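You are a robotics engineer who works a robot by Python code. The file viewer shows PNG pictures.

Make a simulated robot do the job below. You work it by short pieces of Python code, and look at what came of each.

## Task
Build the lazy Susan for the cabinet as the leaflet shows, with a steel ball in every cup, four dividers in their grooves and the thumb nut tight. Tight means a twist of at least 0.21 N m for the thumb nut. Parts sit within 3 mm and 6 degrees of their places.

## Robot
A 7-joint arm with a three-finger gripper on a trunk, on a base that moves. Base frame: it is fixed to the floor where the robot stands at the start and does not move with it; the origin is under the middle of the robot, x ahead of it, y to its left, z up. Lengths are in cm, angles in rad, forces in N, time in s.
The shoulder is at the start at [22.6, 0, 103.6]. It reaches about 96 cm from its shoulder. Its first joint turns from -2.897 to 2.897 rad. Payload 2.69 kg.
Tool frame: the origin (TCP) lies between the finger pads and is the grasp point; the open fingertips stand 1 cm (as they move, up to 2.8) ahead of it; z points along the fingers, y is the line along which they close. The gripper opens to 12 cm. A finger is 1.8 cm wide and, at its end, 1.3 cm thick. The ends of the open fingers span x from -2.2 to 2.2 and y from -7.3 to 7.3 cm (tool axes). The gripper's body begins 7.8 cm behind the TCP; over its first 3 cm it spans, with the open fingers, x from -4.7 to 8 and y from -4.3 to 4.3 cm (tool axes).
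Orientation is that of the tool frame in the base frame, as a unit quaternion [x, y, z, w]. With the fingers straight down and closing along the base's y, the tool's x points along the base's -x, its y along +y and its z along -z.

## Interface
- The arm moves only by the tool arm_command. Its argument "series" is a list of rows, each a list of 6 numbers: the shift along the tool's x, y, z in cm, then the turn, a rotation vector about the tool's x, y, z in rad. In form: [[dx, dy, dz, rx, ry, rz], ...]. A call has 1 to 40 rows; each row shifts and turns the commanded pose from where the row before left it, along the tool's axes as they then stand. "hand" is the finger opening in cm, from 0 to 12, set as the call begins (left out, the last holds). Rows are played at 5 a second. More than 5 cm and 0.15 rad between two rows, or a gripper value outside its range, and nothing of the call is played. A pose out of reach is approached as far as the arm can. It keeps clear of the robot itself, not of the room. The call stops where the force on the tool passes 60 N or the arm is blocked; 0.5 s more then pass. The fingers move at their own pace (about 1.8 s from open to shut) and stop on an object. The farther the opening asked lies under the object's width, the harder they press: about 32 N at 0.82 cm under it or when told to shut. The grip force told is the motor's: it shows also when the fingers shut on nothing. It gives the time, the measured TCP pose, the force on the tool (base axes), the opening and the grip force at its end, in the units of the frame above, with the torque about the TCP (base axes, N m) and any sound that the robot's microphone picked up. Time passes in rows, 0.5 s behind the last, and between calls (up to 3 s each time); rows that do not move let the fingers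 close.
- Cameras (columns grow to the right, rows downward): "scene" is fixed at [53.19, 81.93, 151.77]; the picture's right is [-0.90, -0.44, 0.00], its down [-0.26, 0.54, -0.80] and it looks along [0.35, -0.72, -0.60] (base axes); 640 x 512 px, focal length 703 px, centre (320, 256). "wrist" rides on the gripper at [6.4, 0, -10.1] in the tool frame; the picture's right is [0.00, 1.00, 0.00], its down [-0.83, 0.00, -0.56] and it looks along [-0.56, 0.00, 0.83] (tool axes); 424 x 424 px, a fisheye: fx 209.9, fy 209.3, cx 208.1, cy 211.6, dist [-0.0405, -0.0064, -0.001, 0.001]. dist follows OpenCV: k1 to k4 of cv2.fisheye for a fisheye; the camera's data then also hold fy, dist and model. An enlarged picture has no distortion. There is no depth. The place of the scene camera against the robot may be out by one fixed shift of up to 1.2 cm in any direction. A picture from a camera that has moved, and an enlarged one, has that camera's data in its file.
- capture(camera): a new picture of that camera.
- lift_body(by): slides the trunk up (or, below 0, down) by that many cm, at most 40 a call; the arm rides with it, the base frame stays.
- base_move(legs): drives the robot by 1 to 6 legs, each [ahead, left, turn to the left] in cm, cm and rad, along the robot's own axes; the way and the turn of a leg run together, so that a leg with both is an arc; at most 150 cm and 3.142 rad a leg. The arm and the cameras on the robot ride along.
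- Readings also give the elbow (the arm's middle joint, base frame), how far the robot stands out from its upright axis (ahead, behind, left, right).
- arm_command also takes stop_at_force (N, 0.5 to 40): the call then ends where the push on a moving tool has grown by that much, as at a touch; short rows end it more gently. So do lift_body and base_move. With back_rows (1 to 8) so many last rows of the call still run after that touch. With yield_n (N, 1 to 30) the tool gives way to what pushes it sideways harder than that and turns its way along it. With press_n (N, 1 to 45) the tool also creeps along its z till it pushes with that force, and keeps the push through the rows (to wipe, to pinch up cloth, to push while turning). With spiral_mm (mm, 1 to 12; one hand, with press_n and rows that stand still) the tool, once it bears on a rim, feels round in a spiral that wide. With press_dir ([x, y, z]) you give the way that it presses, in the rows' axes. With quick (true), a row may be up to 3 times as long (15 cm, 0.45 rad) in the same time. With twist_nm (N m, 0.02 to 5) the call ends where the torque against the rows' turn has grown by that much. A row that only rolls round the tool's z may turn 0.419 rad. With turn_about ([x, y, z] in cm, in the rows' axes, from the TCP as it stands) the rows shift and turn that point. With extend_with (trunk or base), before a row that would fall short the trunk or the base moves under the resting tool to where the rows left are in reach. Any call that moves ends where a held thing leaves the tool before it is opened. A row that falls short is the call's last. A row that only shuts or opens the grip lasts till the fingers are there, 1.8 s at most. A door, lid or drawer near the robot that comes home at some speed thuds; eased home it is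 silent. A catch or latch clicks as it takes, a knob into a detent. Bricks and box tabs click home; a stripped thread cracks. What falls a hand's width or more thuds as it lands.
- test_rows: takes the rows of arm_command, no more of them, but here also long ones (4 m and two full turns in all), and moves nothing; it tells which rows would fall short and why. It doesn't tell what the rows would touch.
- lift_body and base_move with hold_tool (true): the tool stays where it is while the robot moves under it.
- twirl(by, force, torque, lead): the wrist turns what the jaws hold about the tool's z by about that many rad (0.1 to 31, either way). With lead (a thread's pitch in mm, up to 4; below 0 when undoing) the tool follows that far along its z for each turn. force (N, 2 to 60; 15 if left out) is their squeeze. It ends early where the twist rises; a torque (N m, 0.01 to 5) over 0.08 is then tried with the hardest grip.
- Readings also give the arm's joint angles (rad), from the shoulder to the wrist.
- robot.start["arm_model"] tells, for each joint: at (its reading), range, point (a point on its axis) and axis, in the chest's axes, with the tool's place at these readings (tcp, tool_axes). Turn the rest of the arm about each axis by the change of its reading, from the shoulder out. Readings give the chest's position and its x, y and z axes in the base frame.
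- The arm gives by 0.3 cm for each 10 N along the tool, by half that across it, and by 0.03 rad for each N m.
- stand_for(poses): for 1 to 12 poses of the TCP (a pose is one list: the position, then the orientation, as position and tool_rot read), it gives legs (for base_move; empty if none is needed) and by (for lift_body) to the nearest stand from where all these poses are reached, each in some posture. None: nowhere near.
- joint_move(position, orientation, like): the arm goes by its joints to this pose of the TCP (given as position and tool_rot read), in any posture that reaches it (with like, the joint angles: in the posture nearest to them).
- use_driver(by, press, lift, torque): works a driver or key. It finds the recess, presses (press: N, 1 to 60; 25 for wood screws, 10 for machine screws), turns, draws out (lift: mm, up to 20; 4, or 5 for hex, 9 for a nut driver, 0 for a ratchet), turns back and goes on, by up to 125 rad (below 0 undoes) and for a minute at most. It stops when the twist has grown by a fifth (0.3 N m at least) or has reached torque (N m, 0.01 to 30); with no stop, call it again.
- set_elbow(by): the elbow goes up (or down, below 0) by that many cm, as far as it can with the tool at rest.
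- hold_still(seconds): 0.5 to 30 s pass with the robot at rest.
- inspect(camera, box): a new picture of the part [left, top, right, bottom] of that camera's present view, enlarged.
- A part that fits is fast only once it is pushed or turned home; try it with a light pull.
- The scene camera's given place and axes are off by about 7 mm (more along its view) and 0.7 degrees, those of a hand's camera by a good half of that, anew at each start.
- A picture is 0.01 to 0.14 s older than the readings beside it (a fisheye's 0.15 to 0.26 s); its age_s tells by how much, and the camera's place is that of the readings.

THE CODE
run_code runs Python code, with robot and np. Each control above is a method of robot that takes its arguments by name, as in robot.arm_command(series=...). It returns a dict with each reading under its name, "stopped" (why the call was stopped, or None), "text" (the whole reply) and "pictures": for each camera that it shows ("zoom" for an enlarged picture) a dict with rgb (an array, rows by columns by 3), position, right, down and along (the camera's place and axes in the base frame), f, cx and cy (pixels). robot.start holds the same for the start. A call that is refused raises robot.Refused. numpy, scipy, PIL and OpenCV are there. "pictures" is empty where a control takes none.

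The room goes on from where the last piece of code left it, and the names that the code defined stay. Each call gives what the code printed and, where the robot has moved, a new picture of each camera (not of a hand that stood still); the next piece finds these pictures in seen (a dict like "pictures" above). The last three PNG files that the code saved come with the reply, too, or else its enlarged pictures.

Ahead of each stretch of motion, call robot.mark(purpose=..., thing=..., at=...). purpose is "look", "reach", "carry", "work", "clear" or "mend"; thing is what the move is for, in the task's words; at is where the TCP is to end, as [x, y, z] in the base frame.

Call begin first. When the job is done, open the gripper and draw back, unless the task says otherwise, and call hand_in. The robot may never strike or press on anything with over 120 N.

Request:
begin()

```text
The code runs in /workdir/runs/start0.
clock: 0.0
position: [40.92, -39.03, 107.9]
tool_rot: [0.0, 1.0, 0.0, 0.0]
wrist_force: [1.3, -1.0, -0.7]
torque: [-0.01, 0.0, 0.01]
grip_width: 12.0
grip_force: 0.0
joint angles: [0.215, 1.841, 1.047, 1.763, 1.169, 2.007, 1.0]
elbow: [55.71, -10.43, 114.92]
trunk travel left (down, up): [-61.3, 0.0]
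robot x, y, heading: [0.03, 0.08, 0.002]
stands out: [62.3, 30.6, 30.6, 47.2]
chest position: [12.62, 0.03, 103.6]
chest axes: [[1.0, 0.0, 0.0], [0.0, 1.0, 0.0], [0.0, 0.0, 1.0]]
at 0 s; pictures: scene, wrist
```

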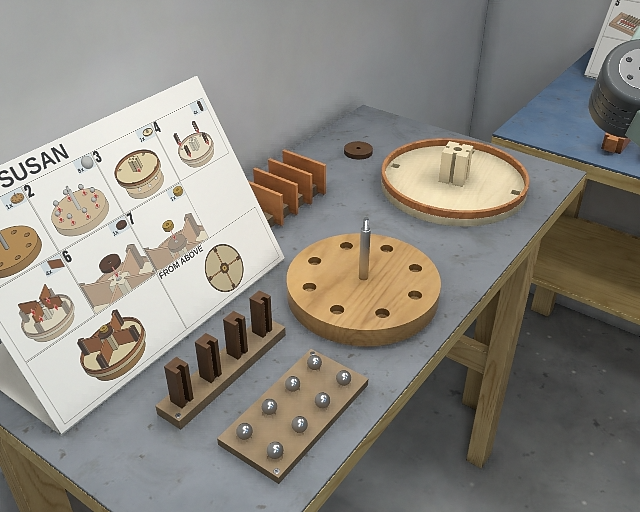

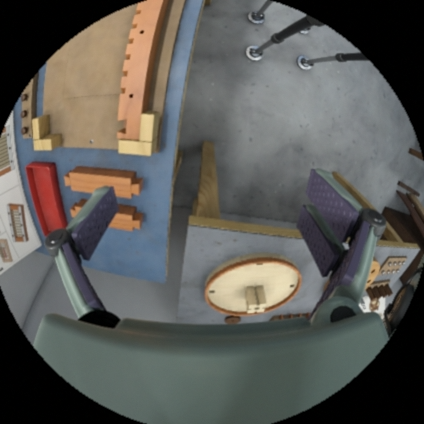

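```python
import numpy as np, cv2, json
from PIL import Image
print({k:v for k,v in robot.start.items() if k not in('pictures','text')})
for k,v in robot.start['pictures'].items():
    print(k,{a:b for a,b in v.items() if a!='rgb'})
def zoom(cam,box,name):
    r=robot.inspect(camera=cam,box=box)
    p=r['pictures']['zoom']
    Image.fromarray(p['rgb']).save(name+'.png')
    print(name,p['rgb'].shape,{a:b for a,b in p.items() if a!='rgb'})
    return p
z1=zoom('scene',[0,70,290,440],'z1')
z2=zoom('scene',[0,130,130,280],'z2')
z3=zoom('scene',[100,80,240,220],'z3')
```

```text
{'stopped': None, 'clock': 0.0, 'position': [40.92, -39.03, 107.9], 'tool_rot': [0.0, 1.0, 0.0, 0.0], 'wrist_force': [1.3, -1.0, -0.7], 'torque': [-0.01, 0.0, 0.01], 'grip_width': 12.0, 'grip_force': 0.0, 'joint angles': [0.215, 1.841, 1.047, 1.763, 1.169, 2.007, 1.0], 'elbow': [55.71, -10.43, 114.92], 'trunk travel left (down, up)': [-61.3, 0.0], 'robot x, y, heading': [0.03, 0.08, 0.002], 'stands out': [62.3, 30.6, 30.6, 47.2], 'chest position': [12.62, 0.03, 103.6], 'chest axes': [[1.0, 0.0, 0.0], [0.0, 1.0, 0.0], [0.0, 0.0, 1.0]], 'arm_model': {'at': [0.21537, 1.84115, 1.04667, 1.76261, 1.16937, 2.00695, 1.0006], 'range': [[-2.86234, 2.86234], [-1.15192, 2.16421], [-2.56563, 2.56563], [0.03491, 2.56563], [-2.86234, 2.86234], [-2.00713, 2.00713], [-3.00197, 3.00197]], 'point': [[10.0, 0.0, 10.0], [10.0, 0.0, 0.0], [20.17, -2.22, 2.88], [42.78, -10.29, 11.32], [40.19, -20.35, 17.44], [28.21, -39.02, 27.78], [28.21, -39.02, 20.78]], 'axis': [[0.0, 0.0, -1.0], [-0.2136, -0.9769, 0.0], [0.9414, -0.2059, 0.2671], [0.119, -0.5384, -0.8343], [-0.4892, -0.763, 0.4226], [0.8418, -0.5398, 0.0], [-0.0001, -0.0001, -1.0]], 'slides': [False, False, False, False, False, False, False], 'tcp': [28.21, -39.03, 4.24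], 'tool_axes': [[-1.0, -0.0001, 0.0001], [-0.0001, 1.0, -0.0001], [-0.0001, -0.0001, -1.0]]}}
scene {'position': array([ 53.19,  81.93, 151.77]), 'right': array([-0.9   , -0.4359,  0.    ]), 'down': array([-0.2616,  0.5401, -0.7999]), 'along': array([ 0.3486, -0.7199, -0.6002]), 'f': 703.4, 'cx': 320.0, 'cy': 256.0, 'age_s': 0.114}
wrist {'position': array([ 34.29, -39.04, 118.05]), 'right': array([-3.1e-03,  1.0e+00, -4.0e-04]), 'down': array([0.8316, 0.0028, 0.5554]), 'along': array([ 0.5554,  0.0014, -0.8316]), 'f': 209.9, 'cx': 208.1, 'cy': 211.6, 'fy': 209.3, 'dist': array([-0.0405, -0.0064, -0.001 ,  0.001 ]), 'model': 'fisheye', 'age_s': 0.174}
z1 (512, 640, 3) {'position': array([ 53.19,  81.93, 151.77]), 'right': array([-0.9   , -0.4359,  0.    ]), 'down': array([-0.2616,  0.5401, -0.7999]), 'along': array([ 0.3486, -0.7199, -0.6002]), 'f': 973.3, 'cx': 442.8, 'cy': 257.4, 'age_s': 0.114}
z2 (512, 640, 3) {'position': array([ 53.19,  81.93, 151.77]), 'right': array([-0.9   , -0.4359,  0.    ]), 'down': array([-0.2616,  0.5401, -0.7999]), 'along': array([ 0.3486, -0.7199, -0.6002]), 'f': 2400.8, 'cx': 1092.3, 'cy': 430.1, 'age_s': 0.114}
z3 (512, 640, 3) {'position': array([ 53.19,  81.93, 151.77]), 'right': array([-0.9   , -0.4359,  0.    ]), 'down': array([-0.2616,  0.5401, -0.7999]), 'along': array([ 0.3486, -0.7199, -0.6002]), 'f': 2572.3, 'cx': 868.6, 'cy': 643.7, 'age_s': 0.114}
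at 0 s; pictures: z1.png, z2.png, z3.png
```

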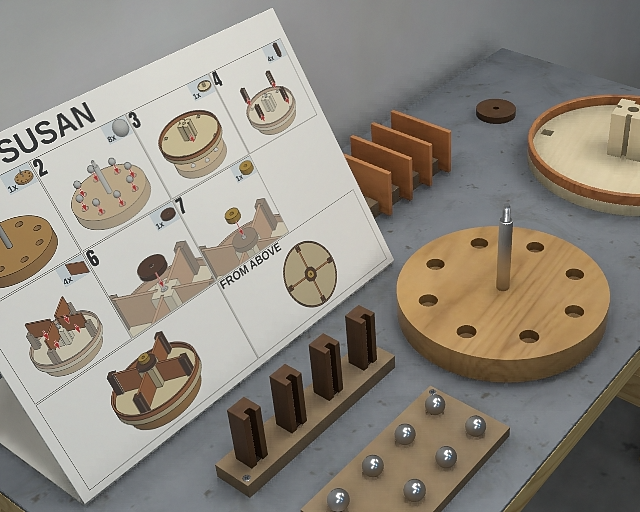

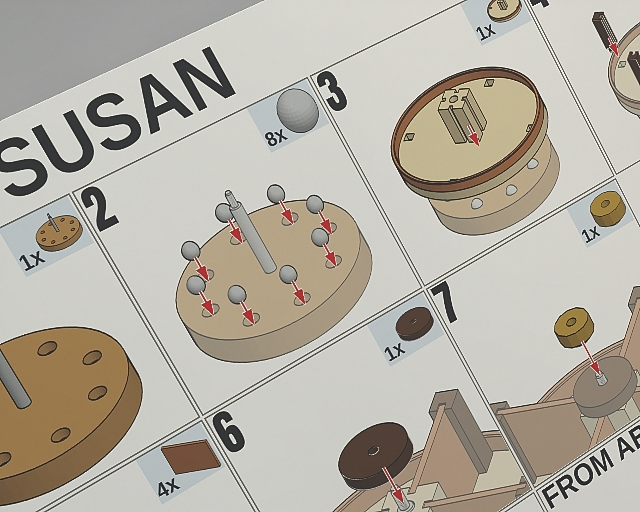

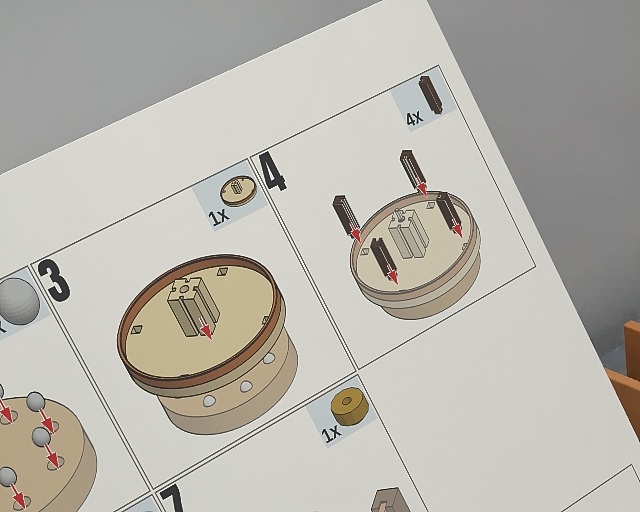

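```python
z1=zoom('scene',[155,95,235,175],'z1')
z2=zoom('scene',[0,250,110,355],'z2')
z3=zoom('scene',[70,295,170,395],'z3')
```

```text
z1 (512, 640, 3) {'position': array([ 53.19,  81.93, 151.77]), 'right': array([-0.9   , -0.4359,  0.    ]), 'down': array([-0.2616,  0.5401, -0.7999]), 'along': array([ 0.3486, -0.7199, -0.6002]), 'f': 4501.5, 'cx': 1120.0, 'cy': 1030.4, 'age_s': 0.114}
z2 (512, 640, 3) {'position': array([ 53.19,  81.93, 151.77]), 'right': array([-0.9   , -0.4359,  0.    ]), 'down': array([-0.2616,  0.5401, -0.7999]), 'along': array([ 0.3486, -0.7199, -0.6002]), 'f': 3429.7, 'cx': 1560.4, 'cy': 29.3, 'age_s': 0.114}
z3 (512, 640, 3) {'position': array([ 53.19,  81.93, 151.77]), 'right': array([-0.9   , -0.4359,  0.    ]), 'down': array([-0.2616,  0.5401, -0.7999]), 'along': array([ 0.3486, -0.7199, -0.6002]), 'f': 3601.2, 'cx': 1344.0, 'cy': -199.7, 'age_s': 0.114}
at 0 s; pictures: z1.png, z2.png, z3.png
```

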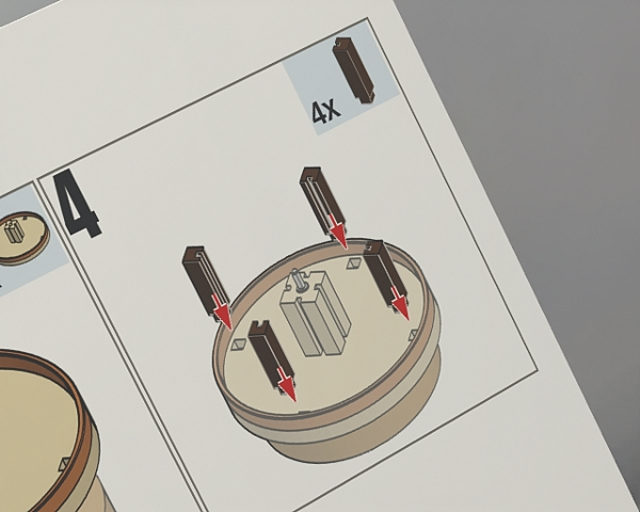

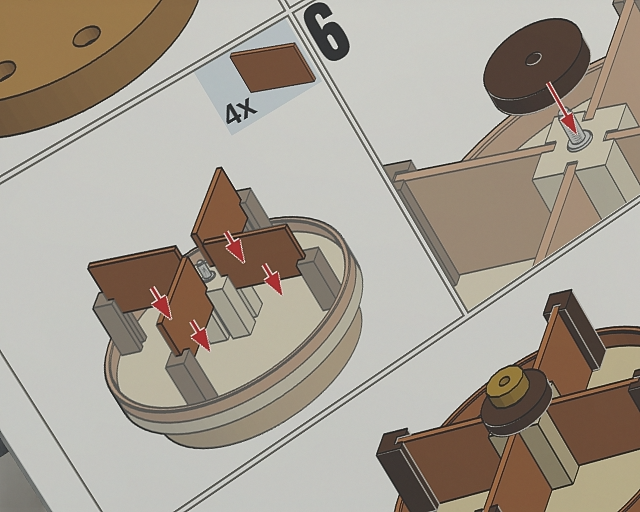

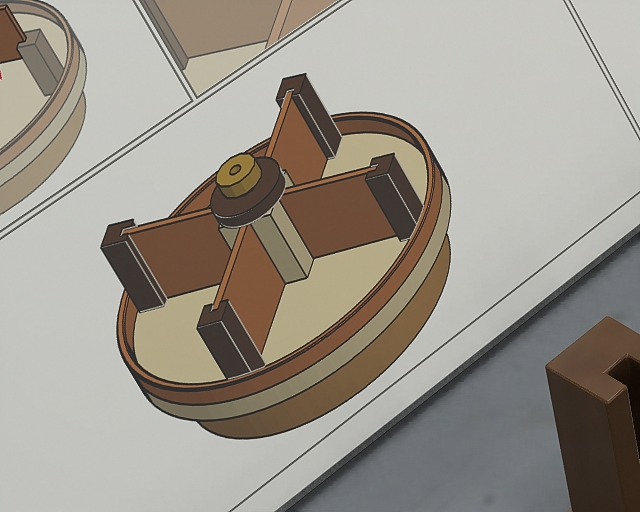

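```python
z1=zoom('scene',[70,180,210,320],'z1')
z2=zoom('scene',[180,225,270,305],'z2')
z3=zoom('scene',[230,120,390,240],'z3')
```

```text
z1 (512, 640, 3) {'position': array([ 53.19,  81.93, 151.77]), 'right': array([-0.9   , -0.4359,  0.    ]), 'down': array([-0.2616,  0.5401, -0.7999]), 'along': array([ 0.3486, -0.7199, -0.6002]), 'f': 2572.3, 'cx': 978.3, 'cy': 277.9, 'age_s': 0.114}
z2 (512, 640, 3) {'position': array([ 53.19,  81.93, 151.77]), 'right': array([-0.9   , -0.4359,  0.    ]), 'down': array([-0.2616,  0.5401, -0.7999]), 'along': array([ 0.3486, -0.7199, -0.6002]), 'f': 4501.5, 'cx': 928.0, 'cy': 198.4, 'age_s': 0.114}
z3 (512, 640, 3) {'position': array([ 53.19,  81.93, 151.77]), 'right': array([-0.9   , -0.4359,  0.    ]), 'down': array([-0.2616,  0.5401, -0.7999]), 'along': array([ 0.3486, -0.7199, -0.6002]), 'f': 2813.4, 'cx': 360.0, 'cy': 560.0, 'age_s': 0.114}
at 0 s; pictures: z1.png, z2.png, z3.png
```

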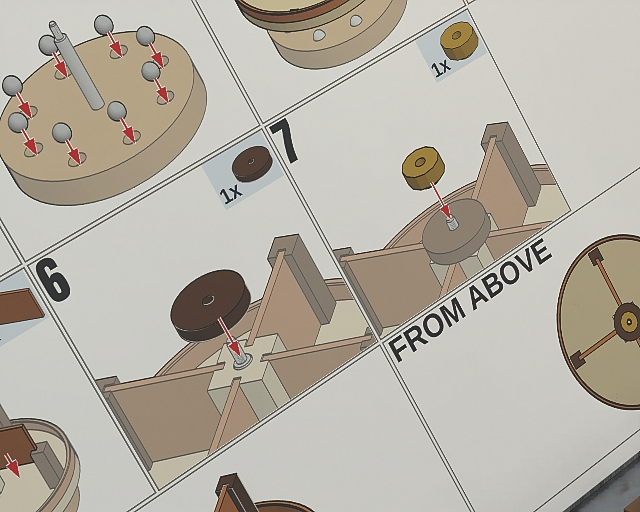

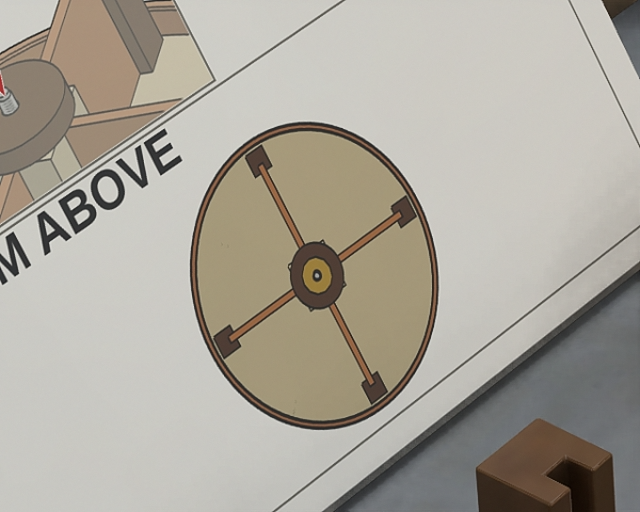

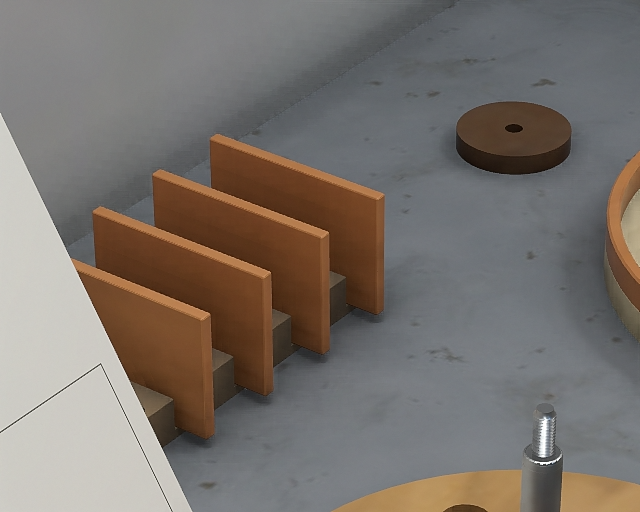

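```python
zb=zoom('scene',[275,205,455,349],'z1')
zt=zoom('scene',[370,110,540,246],'z2')
zp=zoom('scene',[140,280,310,430],'z3')
```

```text
z1 (512, 640, 3) {'position': array([ 53.19,  81.93, 151.77]), 'right': array([-0.9   , -0.4359,  0.    ]), 'down': array([-0.2616,  0.5401, -0.7999]), 'along': array([ 0.3486, -0.7199, -0.6002]), 'f': 2500.8, 'cx': 160.0, 'cy': 181.3, 'age_s': 0.114}
z2 (512, 640, 3) {'position': array([ 53.19,  81.93, 151.77]), 'right': array([-0.9   , -0.4359,  0.    ]), 'down': array([-0.2616,  0.5401, -0.7999]), 'along': array([ 0.3486, -0.7199, -0.6002]), 'f': 2647.9, 'cx': -188.2, 'cy': 549.6, 'age_s': 0.114}
z3 (512, 640, 3) {'position': array([ 53.19,  81.93, 151.77]), 'right': array([-0.9   , -0.4359,  0.    ]), 'down': array([-0.2616,  0.5401, -0.7999]), 'along': array([ 0.3486, -0.7199, -0.6002]), 'f': 2400.8, 'cx': 644.3, 'cy': -81.9, 'age_s': 0.114}
at 0 s; pictures: z1.png, z2.png, z3.png
```

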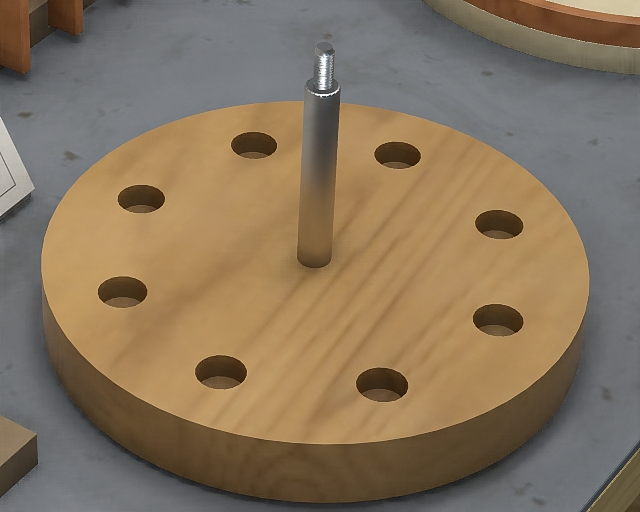

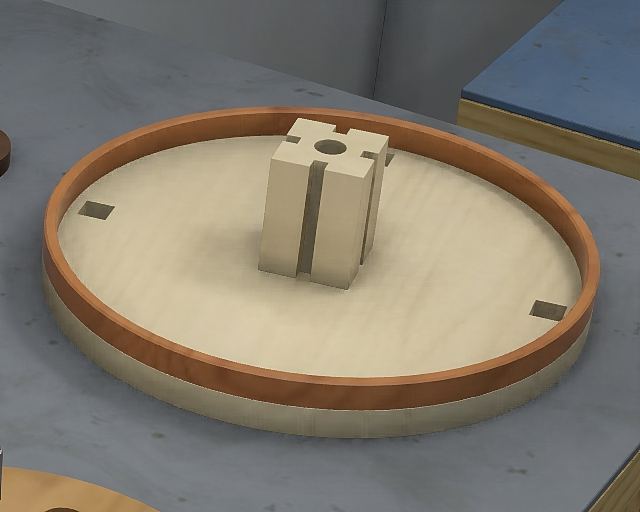

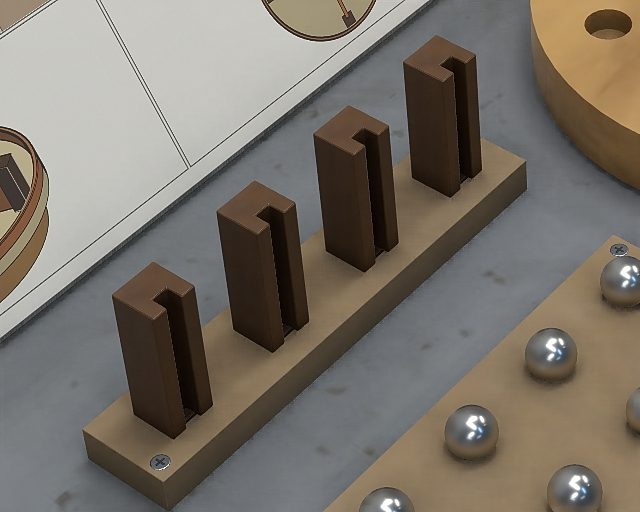

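```python
zw=zoom('wrist',[190,220,330,350],'z1')
zw2=zoom('wrist',[335,230,424,340],'z2')
zballs=zoom('scene',[205,340,385,484],'z3')
```

```text
z1 (424, 424, 3) {'position': array([ 34.29, -39.04, 118.05]), 'right': array([-3.1e-03,  1.0e+00, -4.0e-04]), 'down': array([0.8316, 0.0028, 0.5554]), 'along': array([ 0.5554,  0.0014, -0.8316]), 'f': 440.5, 'cx': 45.9, 'cy': -12.3, 'age_s': 0.174}
z2 (424, 424, 3) {'position': array([ 34.29, -39.04, 118.05]), 'right': array([-3.1e-03,  1.0e+00, -4.0e-04]), 'down': array([0.8316, 0.0028, 0.5554]), 'along': array([ 0.5554,  0.0014, -0.8316]), 'f': 207.7, 'cx': -21.5, 'cy': -21.5, 'age_s': 0.174}
z3 (512, 640, 3) {'position': array([ 53.19,  81.93, 151.77]), 'right': array([-0.9   , -0.4359,  0.    ]), 'down': array([-0.2616,  0.5401, -0.7999]), 'along': array([ 0.3486, -0.7199, -0.6002]), 'f': 2500.8, 'cx': 408.9, 'cy': -298.7, 'age_s': 0.114}
at 0 s; pictures: z1.png, z2.png, z3.png
```

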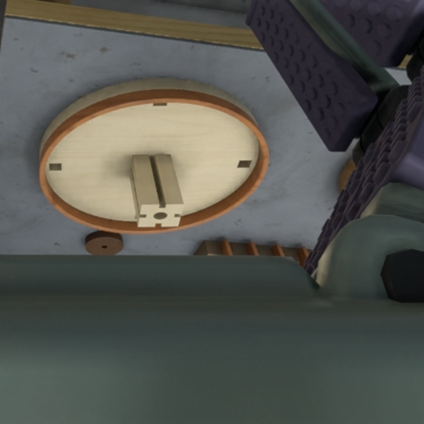

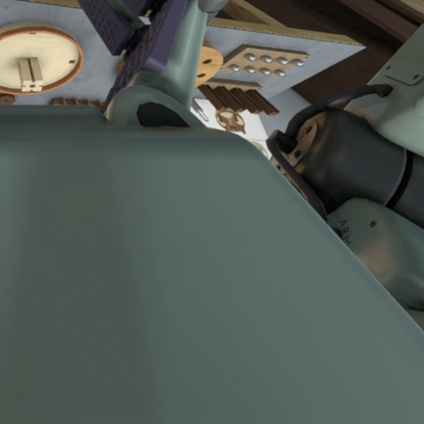

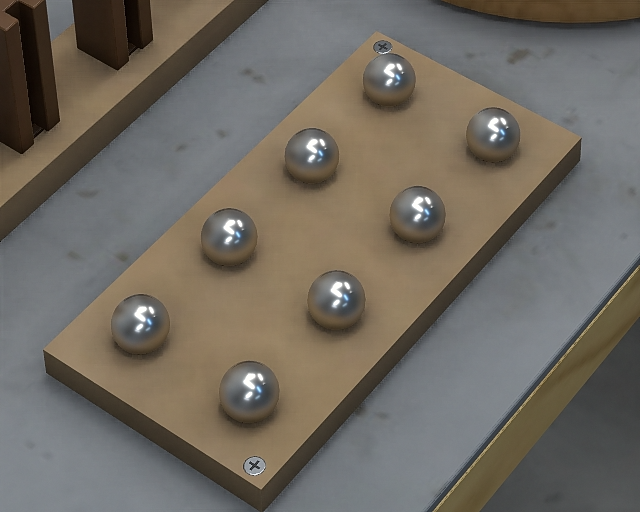

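```python
from scipy.spatial.transform import Rotation as Rot
from scipy.optimize import least_squares
np.set_printoptions(precision=3,suppress=True,linewidth=160)
def ray(p,u,v):
    if p.get('model')=='fisheye':
        K=np.array([[p['f'],0,p['cx']],[0,p['fy'],p['cy']],[0,0,1.]])
        x=(u-p['cx'])/p['f']; y=(v-p['cy'])/p['fy']; td=np.hypot(x,y); t=td
        k=p['dist']
        for _ in range(20):
            t=td/(1+k[0]*t**2+k[1]*t**4+k[2]*t**6+k[3]*t**8)
        s=np.sin(t)/max(td,1e-9)
        d=np.array([x*s,y*s,np.cos(t)])
    else:
        d=np.array([(u-p['cx'])/p['f'],(v-p['cy'])/p['f'],1.])
    w=d[0]*np.array(p['right'])+d[1]*np.array(p['down'])+d[2]*np.array(p['along'])
    return np.array(p['position'],float),w/np.linalg.norm(w)
def onz(p,u,v,z):
    o,d=ray(p,u,v); return o+d*(z-o[2])/d[2]
def proj(p,X):
    X=np.atleast_2d(X)-np.array(p['position'])
    c=np.stack([X@np.array(p['right']),X@np.array(p['down']),X@np.array(p['along'])],1)
    if p.get('model')=='fisheye':
        r=np.hypot(c[:,0],c[:,1]); t=np.arctan2(r,c[:,2]); k=p['dist']
        td=t*(1+k[0]*t**2+k[1]*t**4+k[2]*t**6+k[3]*t**8)
        return np.stack([p['cx']+p['f']*td*c[:,0]/r,p['cy']+p['fy']*td*c[:,1]/r],1)
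    return np.stack([p['cx']+p['f']*c[:,0]/c[:,2],p['cy']+p['f']*c[:,1]/c[:,2]],1)
def tri(*obs):
    A=np.zeros((3,3));b=np.zeros(3)
    rs=[ray(*o) for o in obs]
    for o,d in rs:
        M=np.eye(3)-np.outer(d,d);A+=M;b+=M@o
    X=np.linalg.solve(A,b)
    return X,[round(float(np.linalg.norm(np.cross(X-o,d))),2) for o,d in rs]
print('hub',tri((zw,160,215.5),(zt,330,147)))
print('s1',tri((zw,160,104),(zt,548,310)))
print('s2',tri((zw,55,167),(zt,388,158)))
zd=zoom('scene',[230,120,390,240],'z3')
print('cap',tri((zw,104,246),(zd,514,128)))
```

```text
hub (array([ 79.29 , -27.036,  93.078]), [0.08, 0.08])
s1 (array([ 68.431, -27.308,  87.323]), [0.4, 0.4])
s2 (array([ 78.931, -37.8  ,  87.516]), [0.25, 0.25])
z3 (512, 640, 3) {'position': array([ 53.19,  81.93, 151.77]), 'right': array([-0.9  , -0.436,  0.   ]), 'down': array([-0.262,  0.54 , -0.8  ]), 'along': array([ 0.349, -0.72 , -0.6  ]), 'f': 2813.4, 'cx': 360.0, 'cy': 560.0, 'age_s': 0.114}
cap (array([ 99.385, -30.666,  86.609]), [0.14, 0.14])
at 0 s; pictures: z3.png
```

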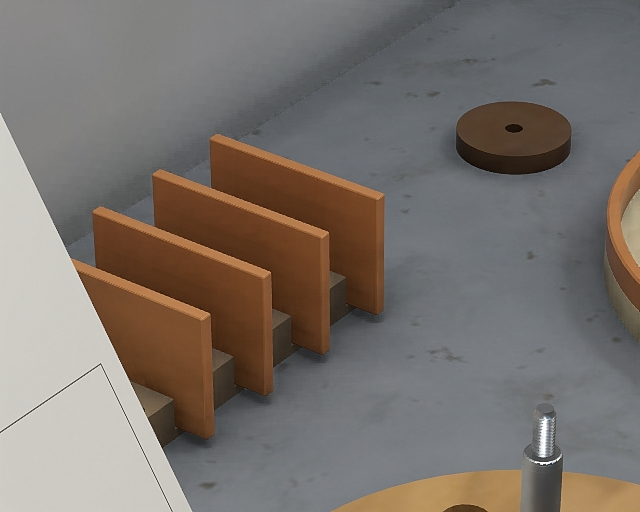

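```python
S=robot.start['pictures']['scene']
T=85.5
print('table corners',[onz(S,*p,T) for p in [(586,172),(363,105),(303,511),(0,425),(95,511)]])
print('leaflet bottom',[onz(S,*p,T) for p in [(62,433),(285,262),(0,393)]])
# base
for z in [88,88.5]:
    print('base z',z,onz(zb,314,258,z),[onz(zb,*p,z) for p in [(254,145),(397,155),(499,224),(498,320),(382,385),(221,372),(122,292),(141,199)]])
print('base edge top/bot',onz(zb,315,444,88.5),onz(zb,315,502,T))
def height(p,top,xy):
    o,d=ray(p,*top); t=np.dot(np.array(xy[:2])-o[:2],d[:2])/np.dot(d[:2],d[:2]); return o+d*t
b=onz(zb,315,502,T);print(height(zb,(315,444),b))
c=onz(zb,314,258,88.5);print('axle',height(zb,(323,88),c),height(zb,(324,47),c))
b=onz(zt,345,438,T);print('tray',height(zt,(345,410),b),height(zt,(345,386),b))
b=onz(zd,514,174,T);print('cap',height(zd,(514,156),b), onz(zd,457,128,86.6),onz(zd,571,128,86.6))
b=onz(zballs,262,511,T);print('ballrack',b,height(zballs,(262,487),b))
balls_px=[(389,80),(493,134),(312,155),(417,214),(229,237),(336,300),(140,324),(249,391)]
print([onz(zballs,*p,87.6) for p in balls_px])
b=onz(zp,166,510,T);print('postrack',b,height(zp,(164,483),b))
b=onz(zp,175,438,87);print('post',b,height(zp,(154,318),b))
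for q in [[(112,296),(155,262),(196,288),(154,319)],[(404,62),(437,36),(476,56),(441,82)]]:
    print([onz(zp,*p,93) for p in q])
b=onz(zd,378,315,T+0.5);print('div',b,height(zd,(378,199),b))
print([onz(zd,*p,91.5) for p in [(211,140),(378,199),(153,175),(322,237),(94,212),(265,277),(204,318)]])
```

```text
table corners [array([ 58.376, -42.717,  85.5  ]), array([107.281, -51.464,  85.5  ]), array([73.701, 43.697, 85.5  ]), array([111.331,  49.16 ,  85.5  ]), array([93.513, 53.293, 85.5  ])]
leaflet bottom [array([103.866,  46.863,  85.5  ]), array([95.893,  6.208, 85.5  ]), array([115.173,  45.429,  85.5  ])]
base z 88 [82.297  7.397 88.   ] [array([87.705,  1.309, 88.   ]), array([81.86 , -0.709, 88.   ]), array([76.266,  1.964, 88.   ]), array([74.209,  7.842, 88.   ]), array([76.901, 13.44 , 88.   ]), array([82.77 , 15.445, 88.   ]), array([88.375, 12.766, 88.   ]), array([90.407,  6.908, 88.   ])]
base z 88.5 [82.069  7.981 88.5  ] [array([87.434,  1.941, 88.5  ]), array([81.635, -0.061, 88.5  ]), array([76.085,  2.591, 88.5  ]), array([74.044,  8.422, 88.5  ]), array([76.716, 13.977, 88.5  ]), array([82.538, 15.966, 88.5  ]), array([88.099, 13.309, 88.5  ]), array([90.115,  7.496, 88.5  ])]
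base edge top/bot [77.726 18.109 88.5  ] [77.638 18.029 85.5  ]
[77.741 18.069 88.46 ]
axle [82.035  7.968 96.875] [82.069  7.981 98.769]
tray [ 74.23  -15.181  86.96 ] [ 74.375 -15.149  88.195]
cap [ 98.516 -28.567  86.475] [102.028 -29.722  86.6  ] [ 97.049 -32.134  86.6  ]
ballrack [77.623 41.866 85.5  ] [77.586 41.844 86.705]
[array([81.315, 25.472, 87.6  ]), array([76.914, 26.23 , 87.6  ]), array([82.12 , 29.839, 87.6  ]), array([77.714, 30.659, 87.6  ]), array([82.907, 34.286, 87.6  ]), array([78.496, 35.09 , 87.6  ]), array([83.713, 38.698, 87.6  ]), array([79.302, 39.473, 87.6  ])]
postrack [91.702 40.385 85.5  ] [91.631 40.319 86.885]
post [92.372 38.573 87.   ] [92.372 38.573 92.981]
[array([94.223, 38.366, 93.   ]), array([93.853, 36.405, 93.   ]), array([91.887, 36.82 , 93.   ]), array([92.333, 38.625, 93.   ])]
[array([91.545, 23.545, 93.   ]), array([91.188, 21.666, 93.   ]), array([89.269, 22.053, 93.   ]), array([89.715, 23.94 , 93.   ])]
div [ 98.515 -13.491  86.   ] [ 98.536 -13.481  91.829]
[array([107.76 , -15.528,  91.5  ]), array([ 98.785, -14.005,  91.5  ]), array([108.533, -11.623,  91.5  ]), array([ 99.521, -10.072,  91.5  ]), array([109.227,  -7.706,  91.5  ]), array([100.19 ,  -6.144,  91.5  ]), array([100.94 ,  -2.248,  91.5  ])]
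at 0 s; pictures: none, as the robot has not moved
```

```python
W=robot.start['pictures']['wrist']
Image.fromarray(W['rgb']).resize((1060,1060),Image.LANCZOS).save('z1.png')
z=zoom('wrist',[200,0,400,200],'z2')
z=zoom('scene',[440,0,640,200],'z3')
print([onz(W,*p,0) for p in [(255,15),(255,52),(305,63)]])
print('blue corner',tri((W,167,282),(S,493,136)))
def Rdown(yaw):
    # fingers down; yaw = rotation about base z from the default
    return Rot.from_euler('z',yaw)*Rot.from_quat([0,1,0,0])
y0=np.radians(-10)
poses=[[*p,*Rdown(y0).as_quat()] for p in [(83.7,38.7,90),(77,26,90),(74,8,92),(79,-27,93),(93,37.5,93),(93,37.5,102),(103,-15,92),(99.5,-31,89),(82,8,108)]]
print(robot.stand_for(poses=[list(map(float,p)) for p in poses]))
```

```text
z2 (424, 424, 3) {'position': array([ 34.29, -39.04, 118.05]), 'right': array([-0.003,  1.   , -0.   ]), 'down': array([0.832, 0.003, 0.555]), 'along': array([ 0.555,  0.001, -0.832]), 'f': 191.4, 'cx': 13.2, 'cy': 410.4, 'age_s': 0.174}
z3 (512, 640, 3) {'position': array([ 53.19,  81.93, 151.77]), 'right': array([-0.9  , -0.436,  0.   ]), 'down': array([-0.262,  0.54 , -0.8  ]), 'along': array([ 0.349, -0.72 , -0.6  ]), 'f': 1800.6, 'cx': -179.2, 'cy': 655.4, 'age_s': 0.114}
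[array([-17.578, -13.408,   0.   ]), array([  9.062, -13.826,   0.   ]), array([10.042, 16.48 ,  0.   ])]
blue corner (array([ 77.821, -49.501,  85.583]), [0.12, 0.12])
{'stopped': None, 'text': 'legs: [[45.0, -7.5, 0.0]]\nby: -10.0', 'legs': [[45.0, -7.5, 0.0]], 'by': -10.0, 'pictures': {}}
at 0 s; pictures: scene, wrist, z1.png, z2.png, z3.png
```

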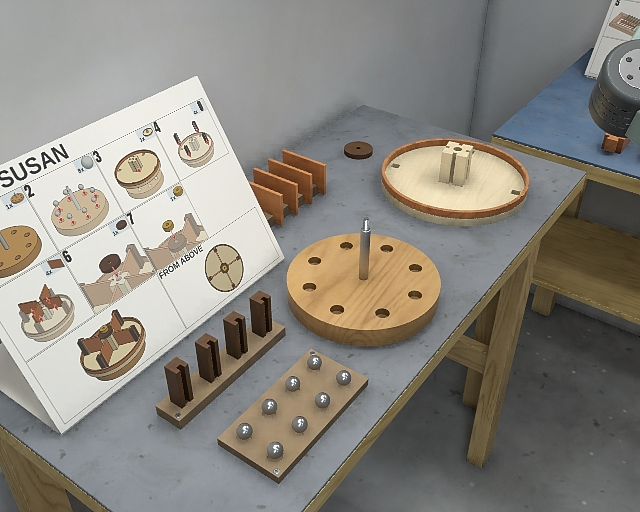

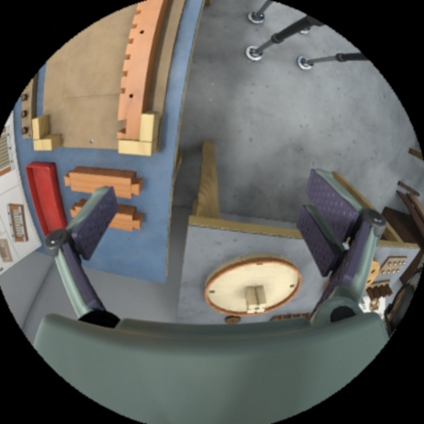

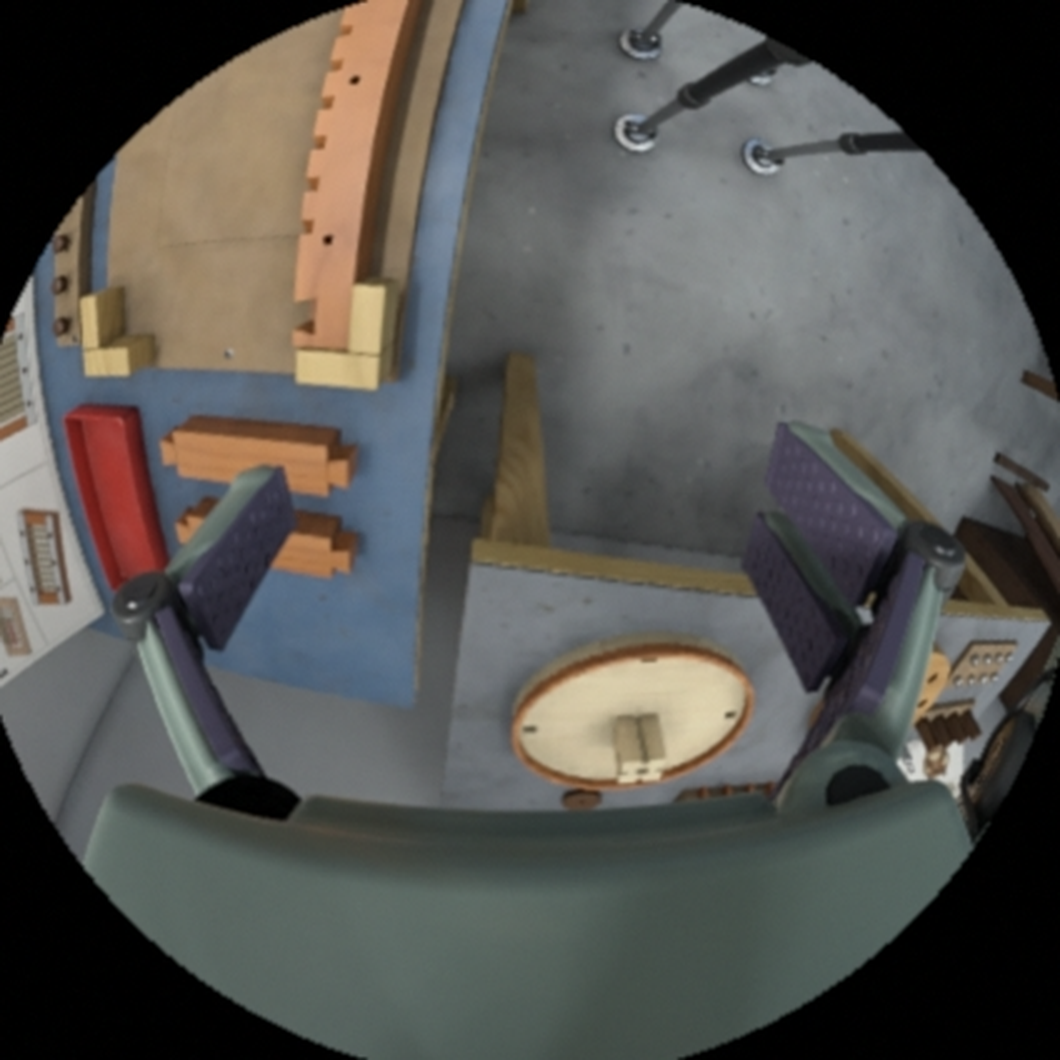

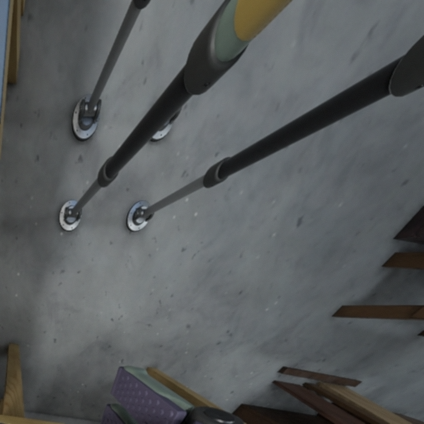

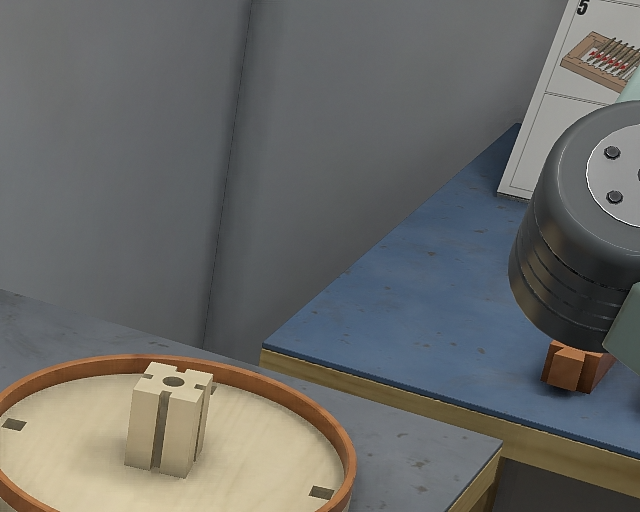

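```python
AM=robot.start['arm_model']
q0=np.array(AM['at']);QR=np.array(AM['range']);PT=np.array(AM['point']);AX=np.array(AM['axis']);AX/=np.linalg.norm(AX,axis=1)[:,None]
def fk(q):
    R=np.eye(3);t=np.zeros(3);pts=[]
    for i in range(7):
        pts.append(R@PT[i]+t)
        Ri=Rot.from_rotvec(AX[i]*(q[i]-q0[i])).as_matrix()
        t=t+R@(PT[i]-Ri@PT[i]);R=R@Ri
    return R@np.array(AM['tcp'])+t,R@np.array(AM['tool_axes']).T,np.array(pts)
def ik(P,Rw,stand,qinit,w=0.02,zc=103.6):
    Rb=Rot.from_euler('z',stand[2]).as_matrix()
    c=np.array([stand[0],stand[1],zc])+Rb@np.array([12.6,0,0])
    Pl=Rb.T@(np.array(P)-c);Rl=Rb.T@Rw.as_matrix()
    def f(q):
        p,R,_=fk(q)
        return np.r_[(p-Pl),30*Rot.from_matrix(R@Rl.T).as_rotvec(),w*(q-qinit)]
    s=least_squares(f,np.clip(qinit,QR[:,0]+1e-3,QR[:,1]-1e-3),bounds=(QR[:,0],QR[:,1]))
    return s.x,np.linalg.norm(s.fun[:6]),fk(s.x)[2]@Rb.T+c
for st in [(22,0,0),(27,0,0),(28,0,-0.17)]:
    print(st)
    for p in [(83.7,38.7,90),(77,26,90),(74,8,92),(79,-27,93),(93,37.5,93),(93,37.5,102),(103,-15,92),(99.5,-31,89),(82,8,108),(72,8,102),(110,0,88)]:
        q,e,pts=ik(p,Rdown(y0),st,q0)
        print(p,q,round(e,2),pts[3])
for p in [(83.7,38.7,90),(79,-27,93),(93,37.5,102),(103,-15,92),(82,8,108)]:
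    print(p,robot.stand_for(poses=[list(map(float,[*p,*Rdown(y0).as_quat()]))])['text'])
```

```text
(22, 0, 0)
(83.7, 38.7, 90) [-1.575  1.603  1.352  1.74   1.571  1.783  3.002] 6.34 [ 47.899  35.971 105.533]
(77, 26, 90) [-1.631  1.384  1.174  2.073  1.548  2.007  2.907] 0.0 [45.697 35.76  98.257]
(74, 8, 92) [-1.361  1.413  1.094  2.398  1.318  2.007  2.262] 0.0 [55.105 34.375 99.528]
(79, -27, 93) [-0.282  1.543  1.204  1.973  1.449  1.919  1.609] 0.0 [ 80.115   6.871 103.864]
(93, 37.5, 93) [-1.352  1.662  1.349  1.501  1.571  1.774  3.002] 6.92 [ 55.727  34.182 107.639]
(93, 37.5, 102) [-1.292  1.689  1.146  1.412  1.571  1.972  3.002] 7.68 [ 57.471  33.327 109.277]
(103, -15, 92) [-0.395  1.638  1.337  1.306  1.566  1.814  2.397] 0.0 [ 79.017  10.655 106.844]
(99.5, -31, 89) [-0.076  1.628  1.403  1.185  1.581  1.748  2.203] 0.0 [ 80.669  -0.753 106.248]
(82, 8, 108) [-1.205  1.833  0.979  1.909  1.085  2.007  2.422] 0.0 [ 59.573  30.954 114.834]
(72, 8, 102) [-1.378  1.649  0.883  2.295  1.015  2.007  2.245] 0.0 [ 54.124  34.532 108.642]
(110, 0, 88) [-0.521  1.622  1.417  1.047  1.603  1.729  2.789] 0.0 [ 77.491  14.869 105.978]
(27, 0, 0)
(83.7, 38.7, 90) [-1.68   1.555  1.304  1.855  1.571  1.846  3.002] 6.22 [ 49.053  36.168 103.969]
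(77, 26, 90) [-1.77   1.379  1.17   2.196  1.494  2.007  2.913] 0.0 [45.714 35.539 98.083]
(74, 8, 92) [-1.459  1.4    1.044  2.532  1.223  2.007  2.211] 0.0 [56.61  35.219 99.238]
(79, -27, 93) [-0.259  1.525  1.179  2.099  1.407  1.931  1.455] 0.0 [ 85.257   6.087 103.302]
(93, 37.5, 93) [-1.454  1.616  1.291  1.623  1.571  1.839  3.002] 6.12 [ 57.131  35.287 106.186]
(93, 37.5, 102) [-1.396  1.668  1.113  1.529  1.527  2.007  3.002] 6.63 [ 58.911  34.587 108.66 ]
(103, -15, 92) [-0.478  1.599  1.294  1.534  1.552  1.849  2.253] 0.0 [ 83.09   13.527 105.596]
(99.5, -31, 89) [-0.143  1.605  1.378  1.41   1.568  1.767  2.046] 0.0 [ 85.683   1.695 105.519]
(82, 8, 108) [-1.303  1.819  0.901  2.046  0.994  2.007  2.355] 0.0 [ 61.355  32.399 114.585]
(72, 8, 102) [-1.47   1.634  0.791  2.409  0.899  2.007  2.196] 0.0 [ 55.7    35.34  108.338]
(110, 0, 88) [-0.66   1.589  1.382  1.335  1.597  1.758  2.643] 0.0 [ 80.145  19.334 104.921]
(28, 0, -0.17)
(83.7, 38.7, 90) [-1.884  1.613  1.359  1.827  1.571  1.777  3.002] 8.59 [ 48.555  32.239 105.855]
(77, 26, 90) [-1.981  1.388  1.174  2.134  1.521  2.007  3.002] 0.79 [44.941 31.574 98.394]
(74, 8, 92) [-1.767  1.403  1.055  2.51   1.241  2.007  2.375] 0.0 [52.379 32.031 99.292]
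(79, -27, 93) [-0.506  1.454  1.121  2.195  1.397  2.002  1.446] 0.0 [ 85.244   5.036 100.925]
(93, 37.5, 93) [-1.665  1.651  1.334  1.61   1.571  1.788  3.002] 8.36 [ 56.386  31.637 107.306]
(93, 37.5, 102) [-1.596  1.659  1.108  1.516  1.56   2.007  3.002] 8.99 [ 58.545  31.072 108.338]
(103, -15, 92) [-0.738  1.57   1.264  1.601  1.562  1.878  2.282] 0.0 [ 82.438  12.699 104.631]
(99.5, -31, 89) [-0.417  1.581  1.352  1.525  1.571  1.79   2.037] 0.0 [ 86.013   1.653 104.731]
(82, 8, 108) [-1.581  1.821  0.909  2.033  1.004  2.007  2.48 ] 0.0 [ 58.467  29.646 114.61 ]
(72, 8, 102) [-1.79   1.637  0.811  2.387  0.924  2.007  2.374] 0.0 [ 51.067  32.022 108.401]
(110, 0, 88) [-0.906  1.578  1.37   1.362  1.606  1.769  2.693] 0.0 [ 79.273  17.78  104.568]
(83.7, 38.7, 90) legs: [[15.0, 7.5, 0.0]]
by: 0.0
(79, -27, 93) legs: [[7.5, 0.0, 0.0]]
by: 0.0
(93, 37.5, 102) legs: [[22.5, 15.0, 0.0]]
by: 0.0
(103, -15, 92) legs: [[30.0, 0.0, 0.0]]
by: 0.0
(82, 8, 108) legs: [[15.0, 0.0, 0.0]]
by: 0.0
at 0 s; pictures: scene, wrist
```

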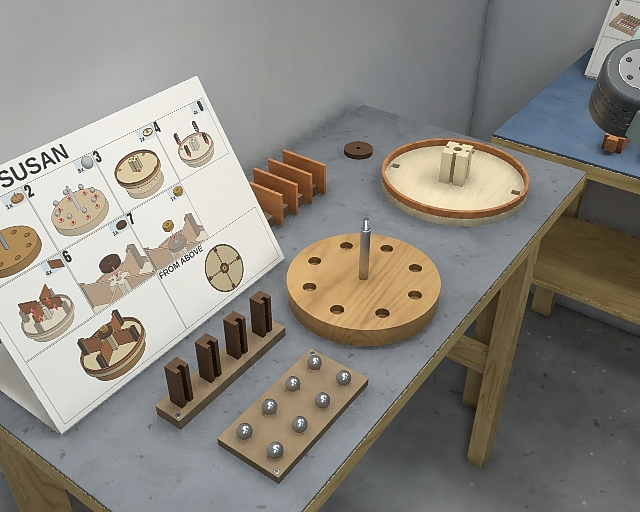

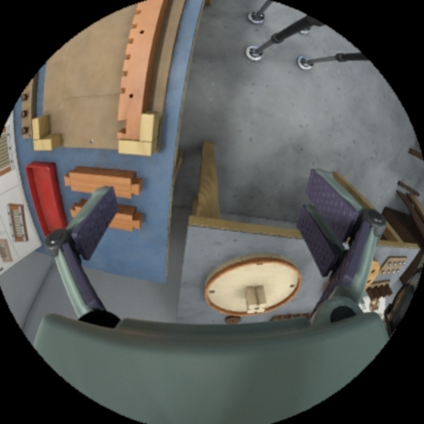

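```python
LOG=[]
state={}
def upd(r,show=True):
    state['r']=r; state['p']=np.array(r['position'],float); state['R']=Rot.from_quat(r['tool_rot'])
    LOG.append({k:v for k,v in r.items() if k not in('pictures',)})
    if show:
        print('t',r['clock'],'p',r['position'],'yaw %.2f'%yaw_of(state['R']),'tilt',tilt_of(state['R']),'F',r['wrist_force'],'Tq',r['torque'],'grip',r['grip_width'],r['grip_force'],'stop',r['stopped'])
        print('   q',r['joint angles'],'elbow',r['elbow'],'chest',r['chest position'])
        extra={k:v for k,v in r.items() if k not in ('stopped','text','pictures','clock','position','tool_rot','wrist_force','torque','grip_width','grip_force','joint angles','elbow','trunk travel left (down, up)','robot x, y, heading','stands out','chest position','chest axes')}
        if extra: print('   ',extra)
    return r
def yaw_of(R):
    x=R.as_matrix()[:,0]; return float(np.degrees(np.arctan2(-x[1],-x[0])))
def tilt_of(R):
    z=R.as_matrix()[:,2]; return np.round(z[:2],4)
robot.mark(purpose='reach',thing='steel ball',at=[77.0,26.2,90.0])
r=upd(robot.base_move(legs=[[24,6,0]]))
print(r['text'])
```

```text
t 2.1 p [64.73, -33.03, 107.83] yaw -0.00 tilt [0. 0.] F [0.2, 0.5, 0.5] Tq [-0.02, -0.01, -0.01] grip 12.0 0.0 stop None
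   q [0.215, 1.841, 1.047, 1.763, 1.169, 2.007, 1.0] elbow [79.54, -4.26, 115.02] chest [36.58, 5.93, 103.61]
clock: 2.1
position: [64.73, -33.03, 107.83]
tool_rot: [0.0, 1.0, 0.0, 0.0]
wrist_force: [0.2, 0.5, 0.5]
torque: [-0.02, -0.01, -0.01]
grip_width: 12.0
grip_force: 0.0
joint angles: [0.215, 1.841, 1.047, 1.763, 1.169, 2.007, 1.0]
elbow: [79.54, -4.26, 115.02]
trunk travel left (down, up): [-61.3, 0.0]
robot x, y, heading: [24.37, 5.78, 0.0]
stands out: [62.3, 30.6, 30.6, 47.2]
chest position: [36.58, 5.93, 103.61]
chest axes: [[1.0, -0.0007, -0.0002], [0.0007, 1.0, 0.0], [0.0002, 0.0, 1.0]]
at 2 s; pictures: scene, wrist
```

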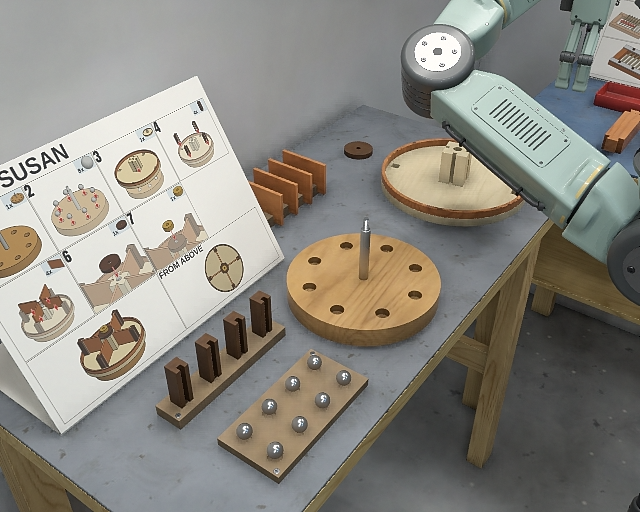

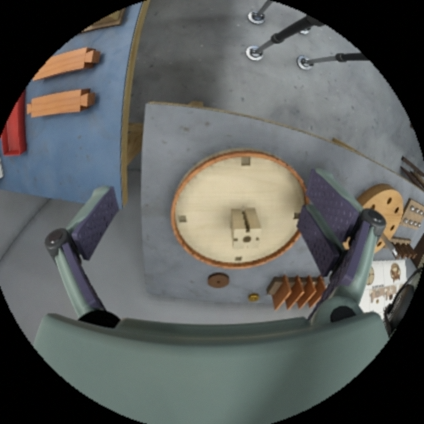

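```python
PICS={}
def zoom(cam,box,name,save=True,scale=1):
    r=robot.inspect(camera=cam,box=[int(round(b)) for b in box])
    p=r['pictures']['zoom']; p['cam']=cam; p['tcp']=state['p'].copy(); p['R']=state['R']; p['stop']=len(LOG)
    PICS[name]=p
    if save: show(p,name,scale)
    return p
def show(p,name,scale=1,marks=None):
    im=p['rgb']
    if scale!=1: im=cv2.resize(im,None,fx=scale,fy=scale,interpolation=cv2.INTER_CUBIC)
    Image.fromarray(im).save(name+'.png')
a=zoom('wrist',[165,135,315,285],'a_tray',scale=2)
b=zoom('wrist',[200,250,330,320],'a_far',scale=2)
c=zoom('wrist',[210,195,281,266],'a_hub',scale=2)
for p in (a,b,c): print({k:v for k,v in p.items() if k!='rgb'})
```

```text
{'position': array([ 58.22, -33.05, 118.05]), 'right': array([-0.005,  1.   , -0.001]), 'down': array([0.832, 0.004, 0.555]), 'along': array([ 0.555,  0.002, -0.832]), 'f': 501.6, 'cx': 116.1, 'cy': 216.9, 'age_s': 0.184, 'cam': 'wrist', 'tcp': array([ 64.73, -33.03, 107.83]), 'R': Rotation.from_matrix(array([[-1.,  0.,  0.],
                            [ 0.,  1.,  0.],
                            [ 0.,  0., -1.]])), 'stop': 1}
{'position': array([ 58.22, -33.05, 118.05]), 'right': array([-0.005,  1.   , -0.001]), 'down': array([0.832, 0.004, 0.555]), 'along': array([ 0.555,  0.002, -0.832]), 'f': 521.3, 'cx': 22.3, 'cy': -15.5, 'age_s': 0.184, 'cam': 'wrist', 'tcp': array([ 64.73, -33.03, 107.83]), 'R': Rotation.from_matrix(array([[-1.,  0.,  0.],
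                            [ 0.,  1.,  0.],
                            [ 0.,  0., -1.]])), 'stop': 1}
{'position': array([ 58.22, -33.05, 118.05]), 'right': array([-0.005,  1.   , -0.001]), 'down': array([0.832, 0.004, 0.555]), 'along': array([ 0.555,  0.002, -0.832]), 'f': 1162.2, 'cx': -10.8, 'cy': 97.5, 'age_s': 0.184, 'cam': 'wrist', 'tcp': array([ 64.73, -33.03, 107.83]), 'R': Rotation.from_matrix(array([[-1.,  0.,  0.],
                            [ 0.,  1.,  0.],
                            [ 0.,  0., -1.]])), 'stop': 1}
at 2 s; pictures: a_tray.png, a_far.png, a_hub.png
```

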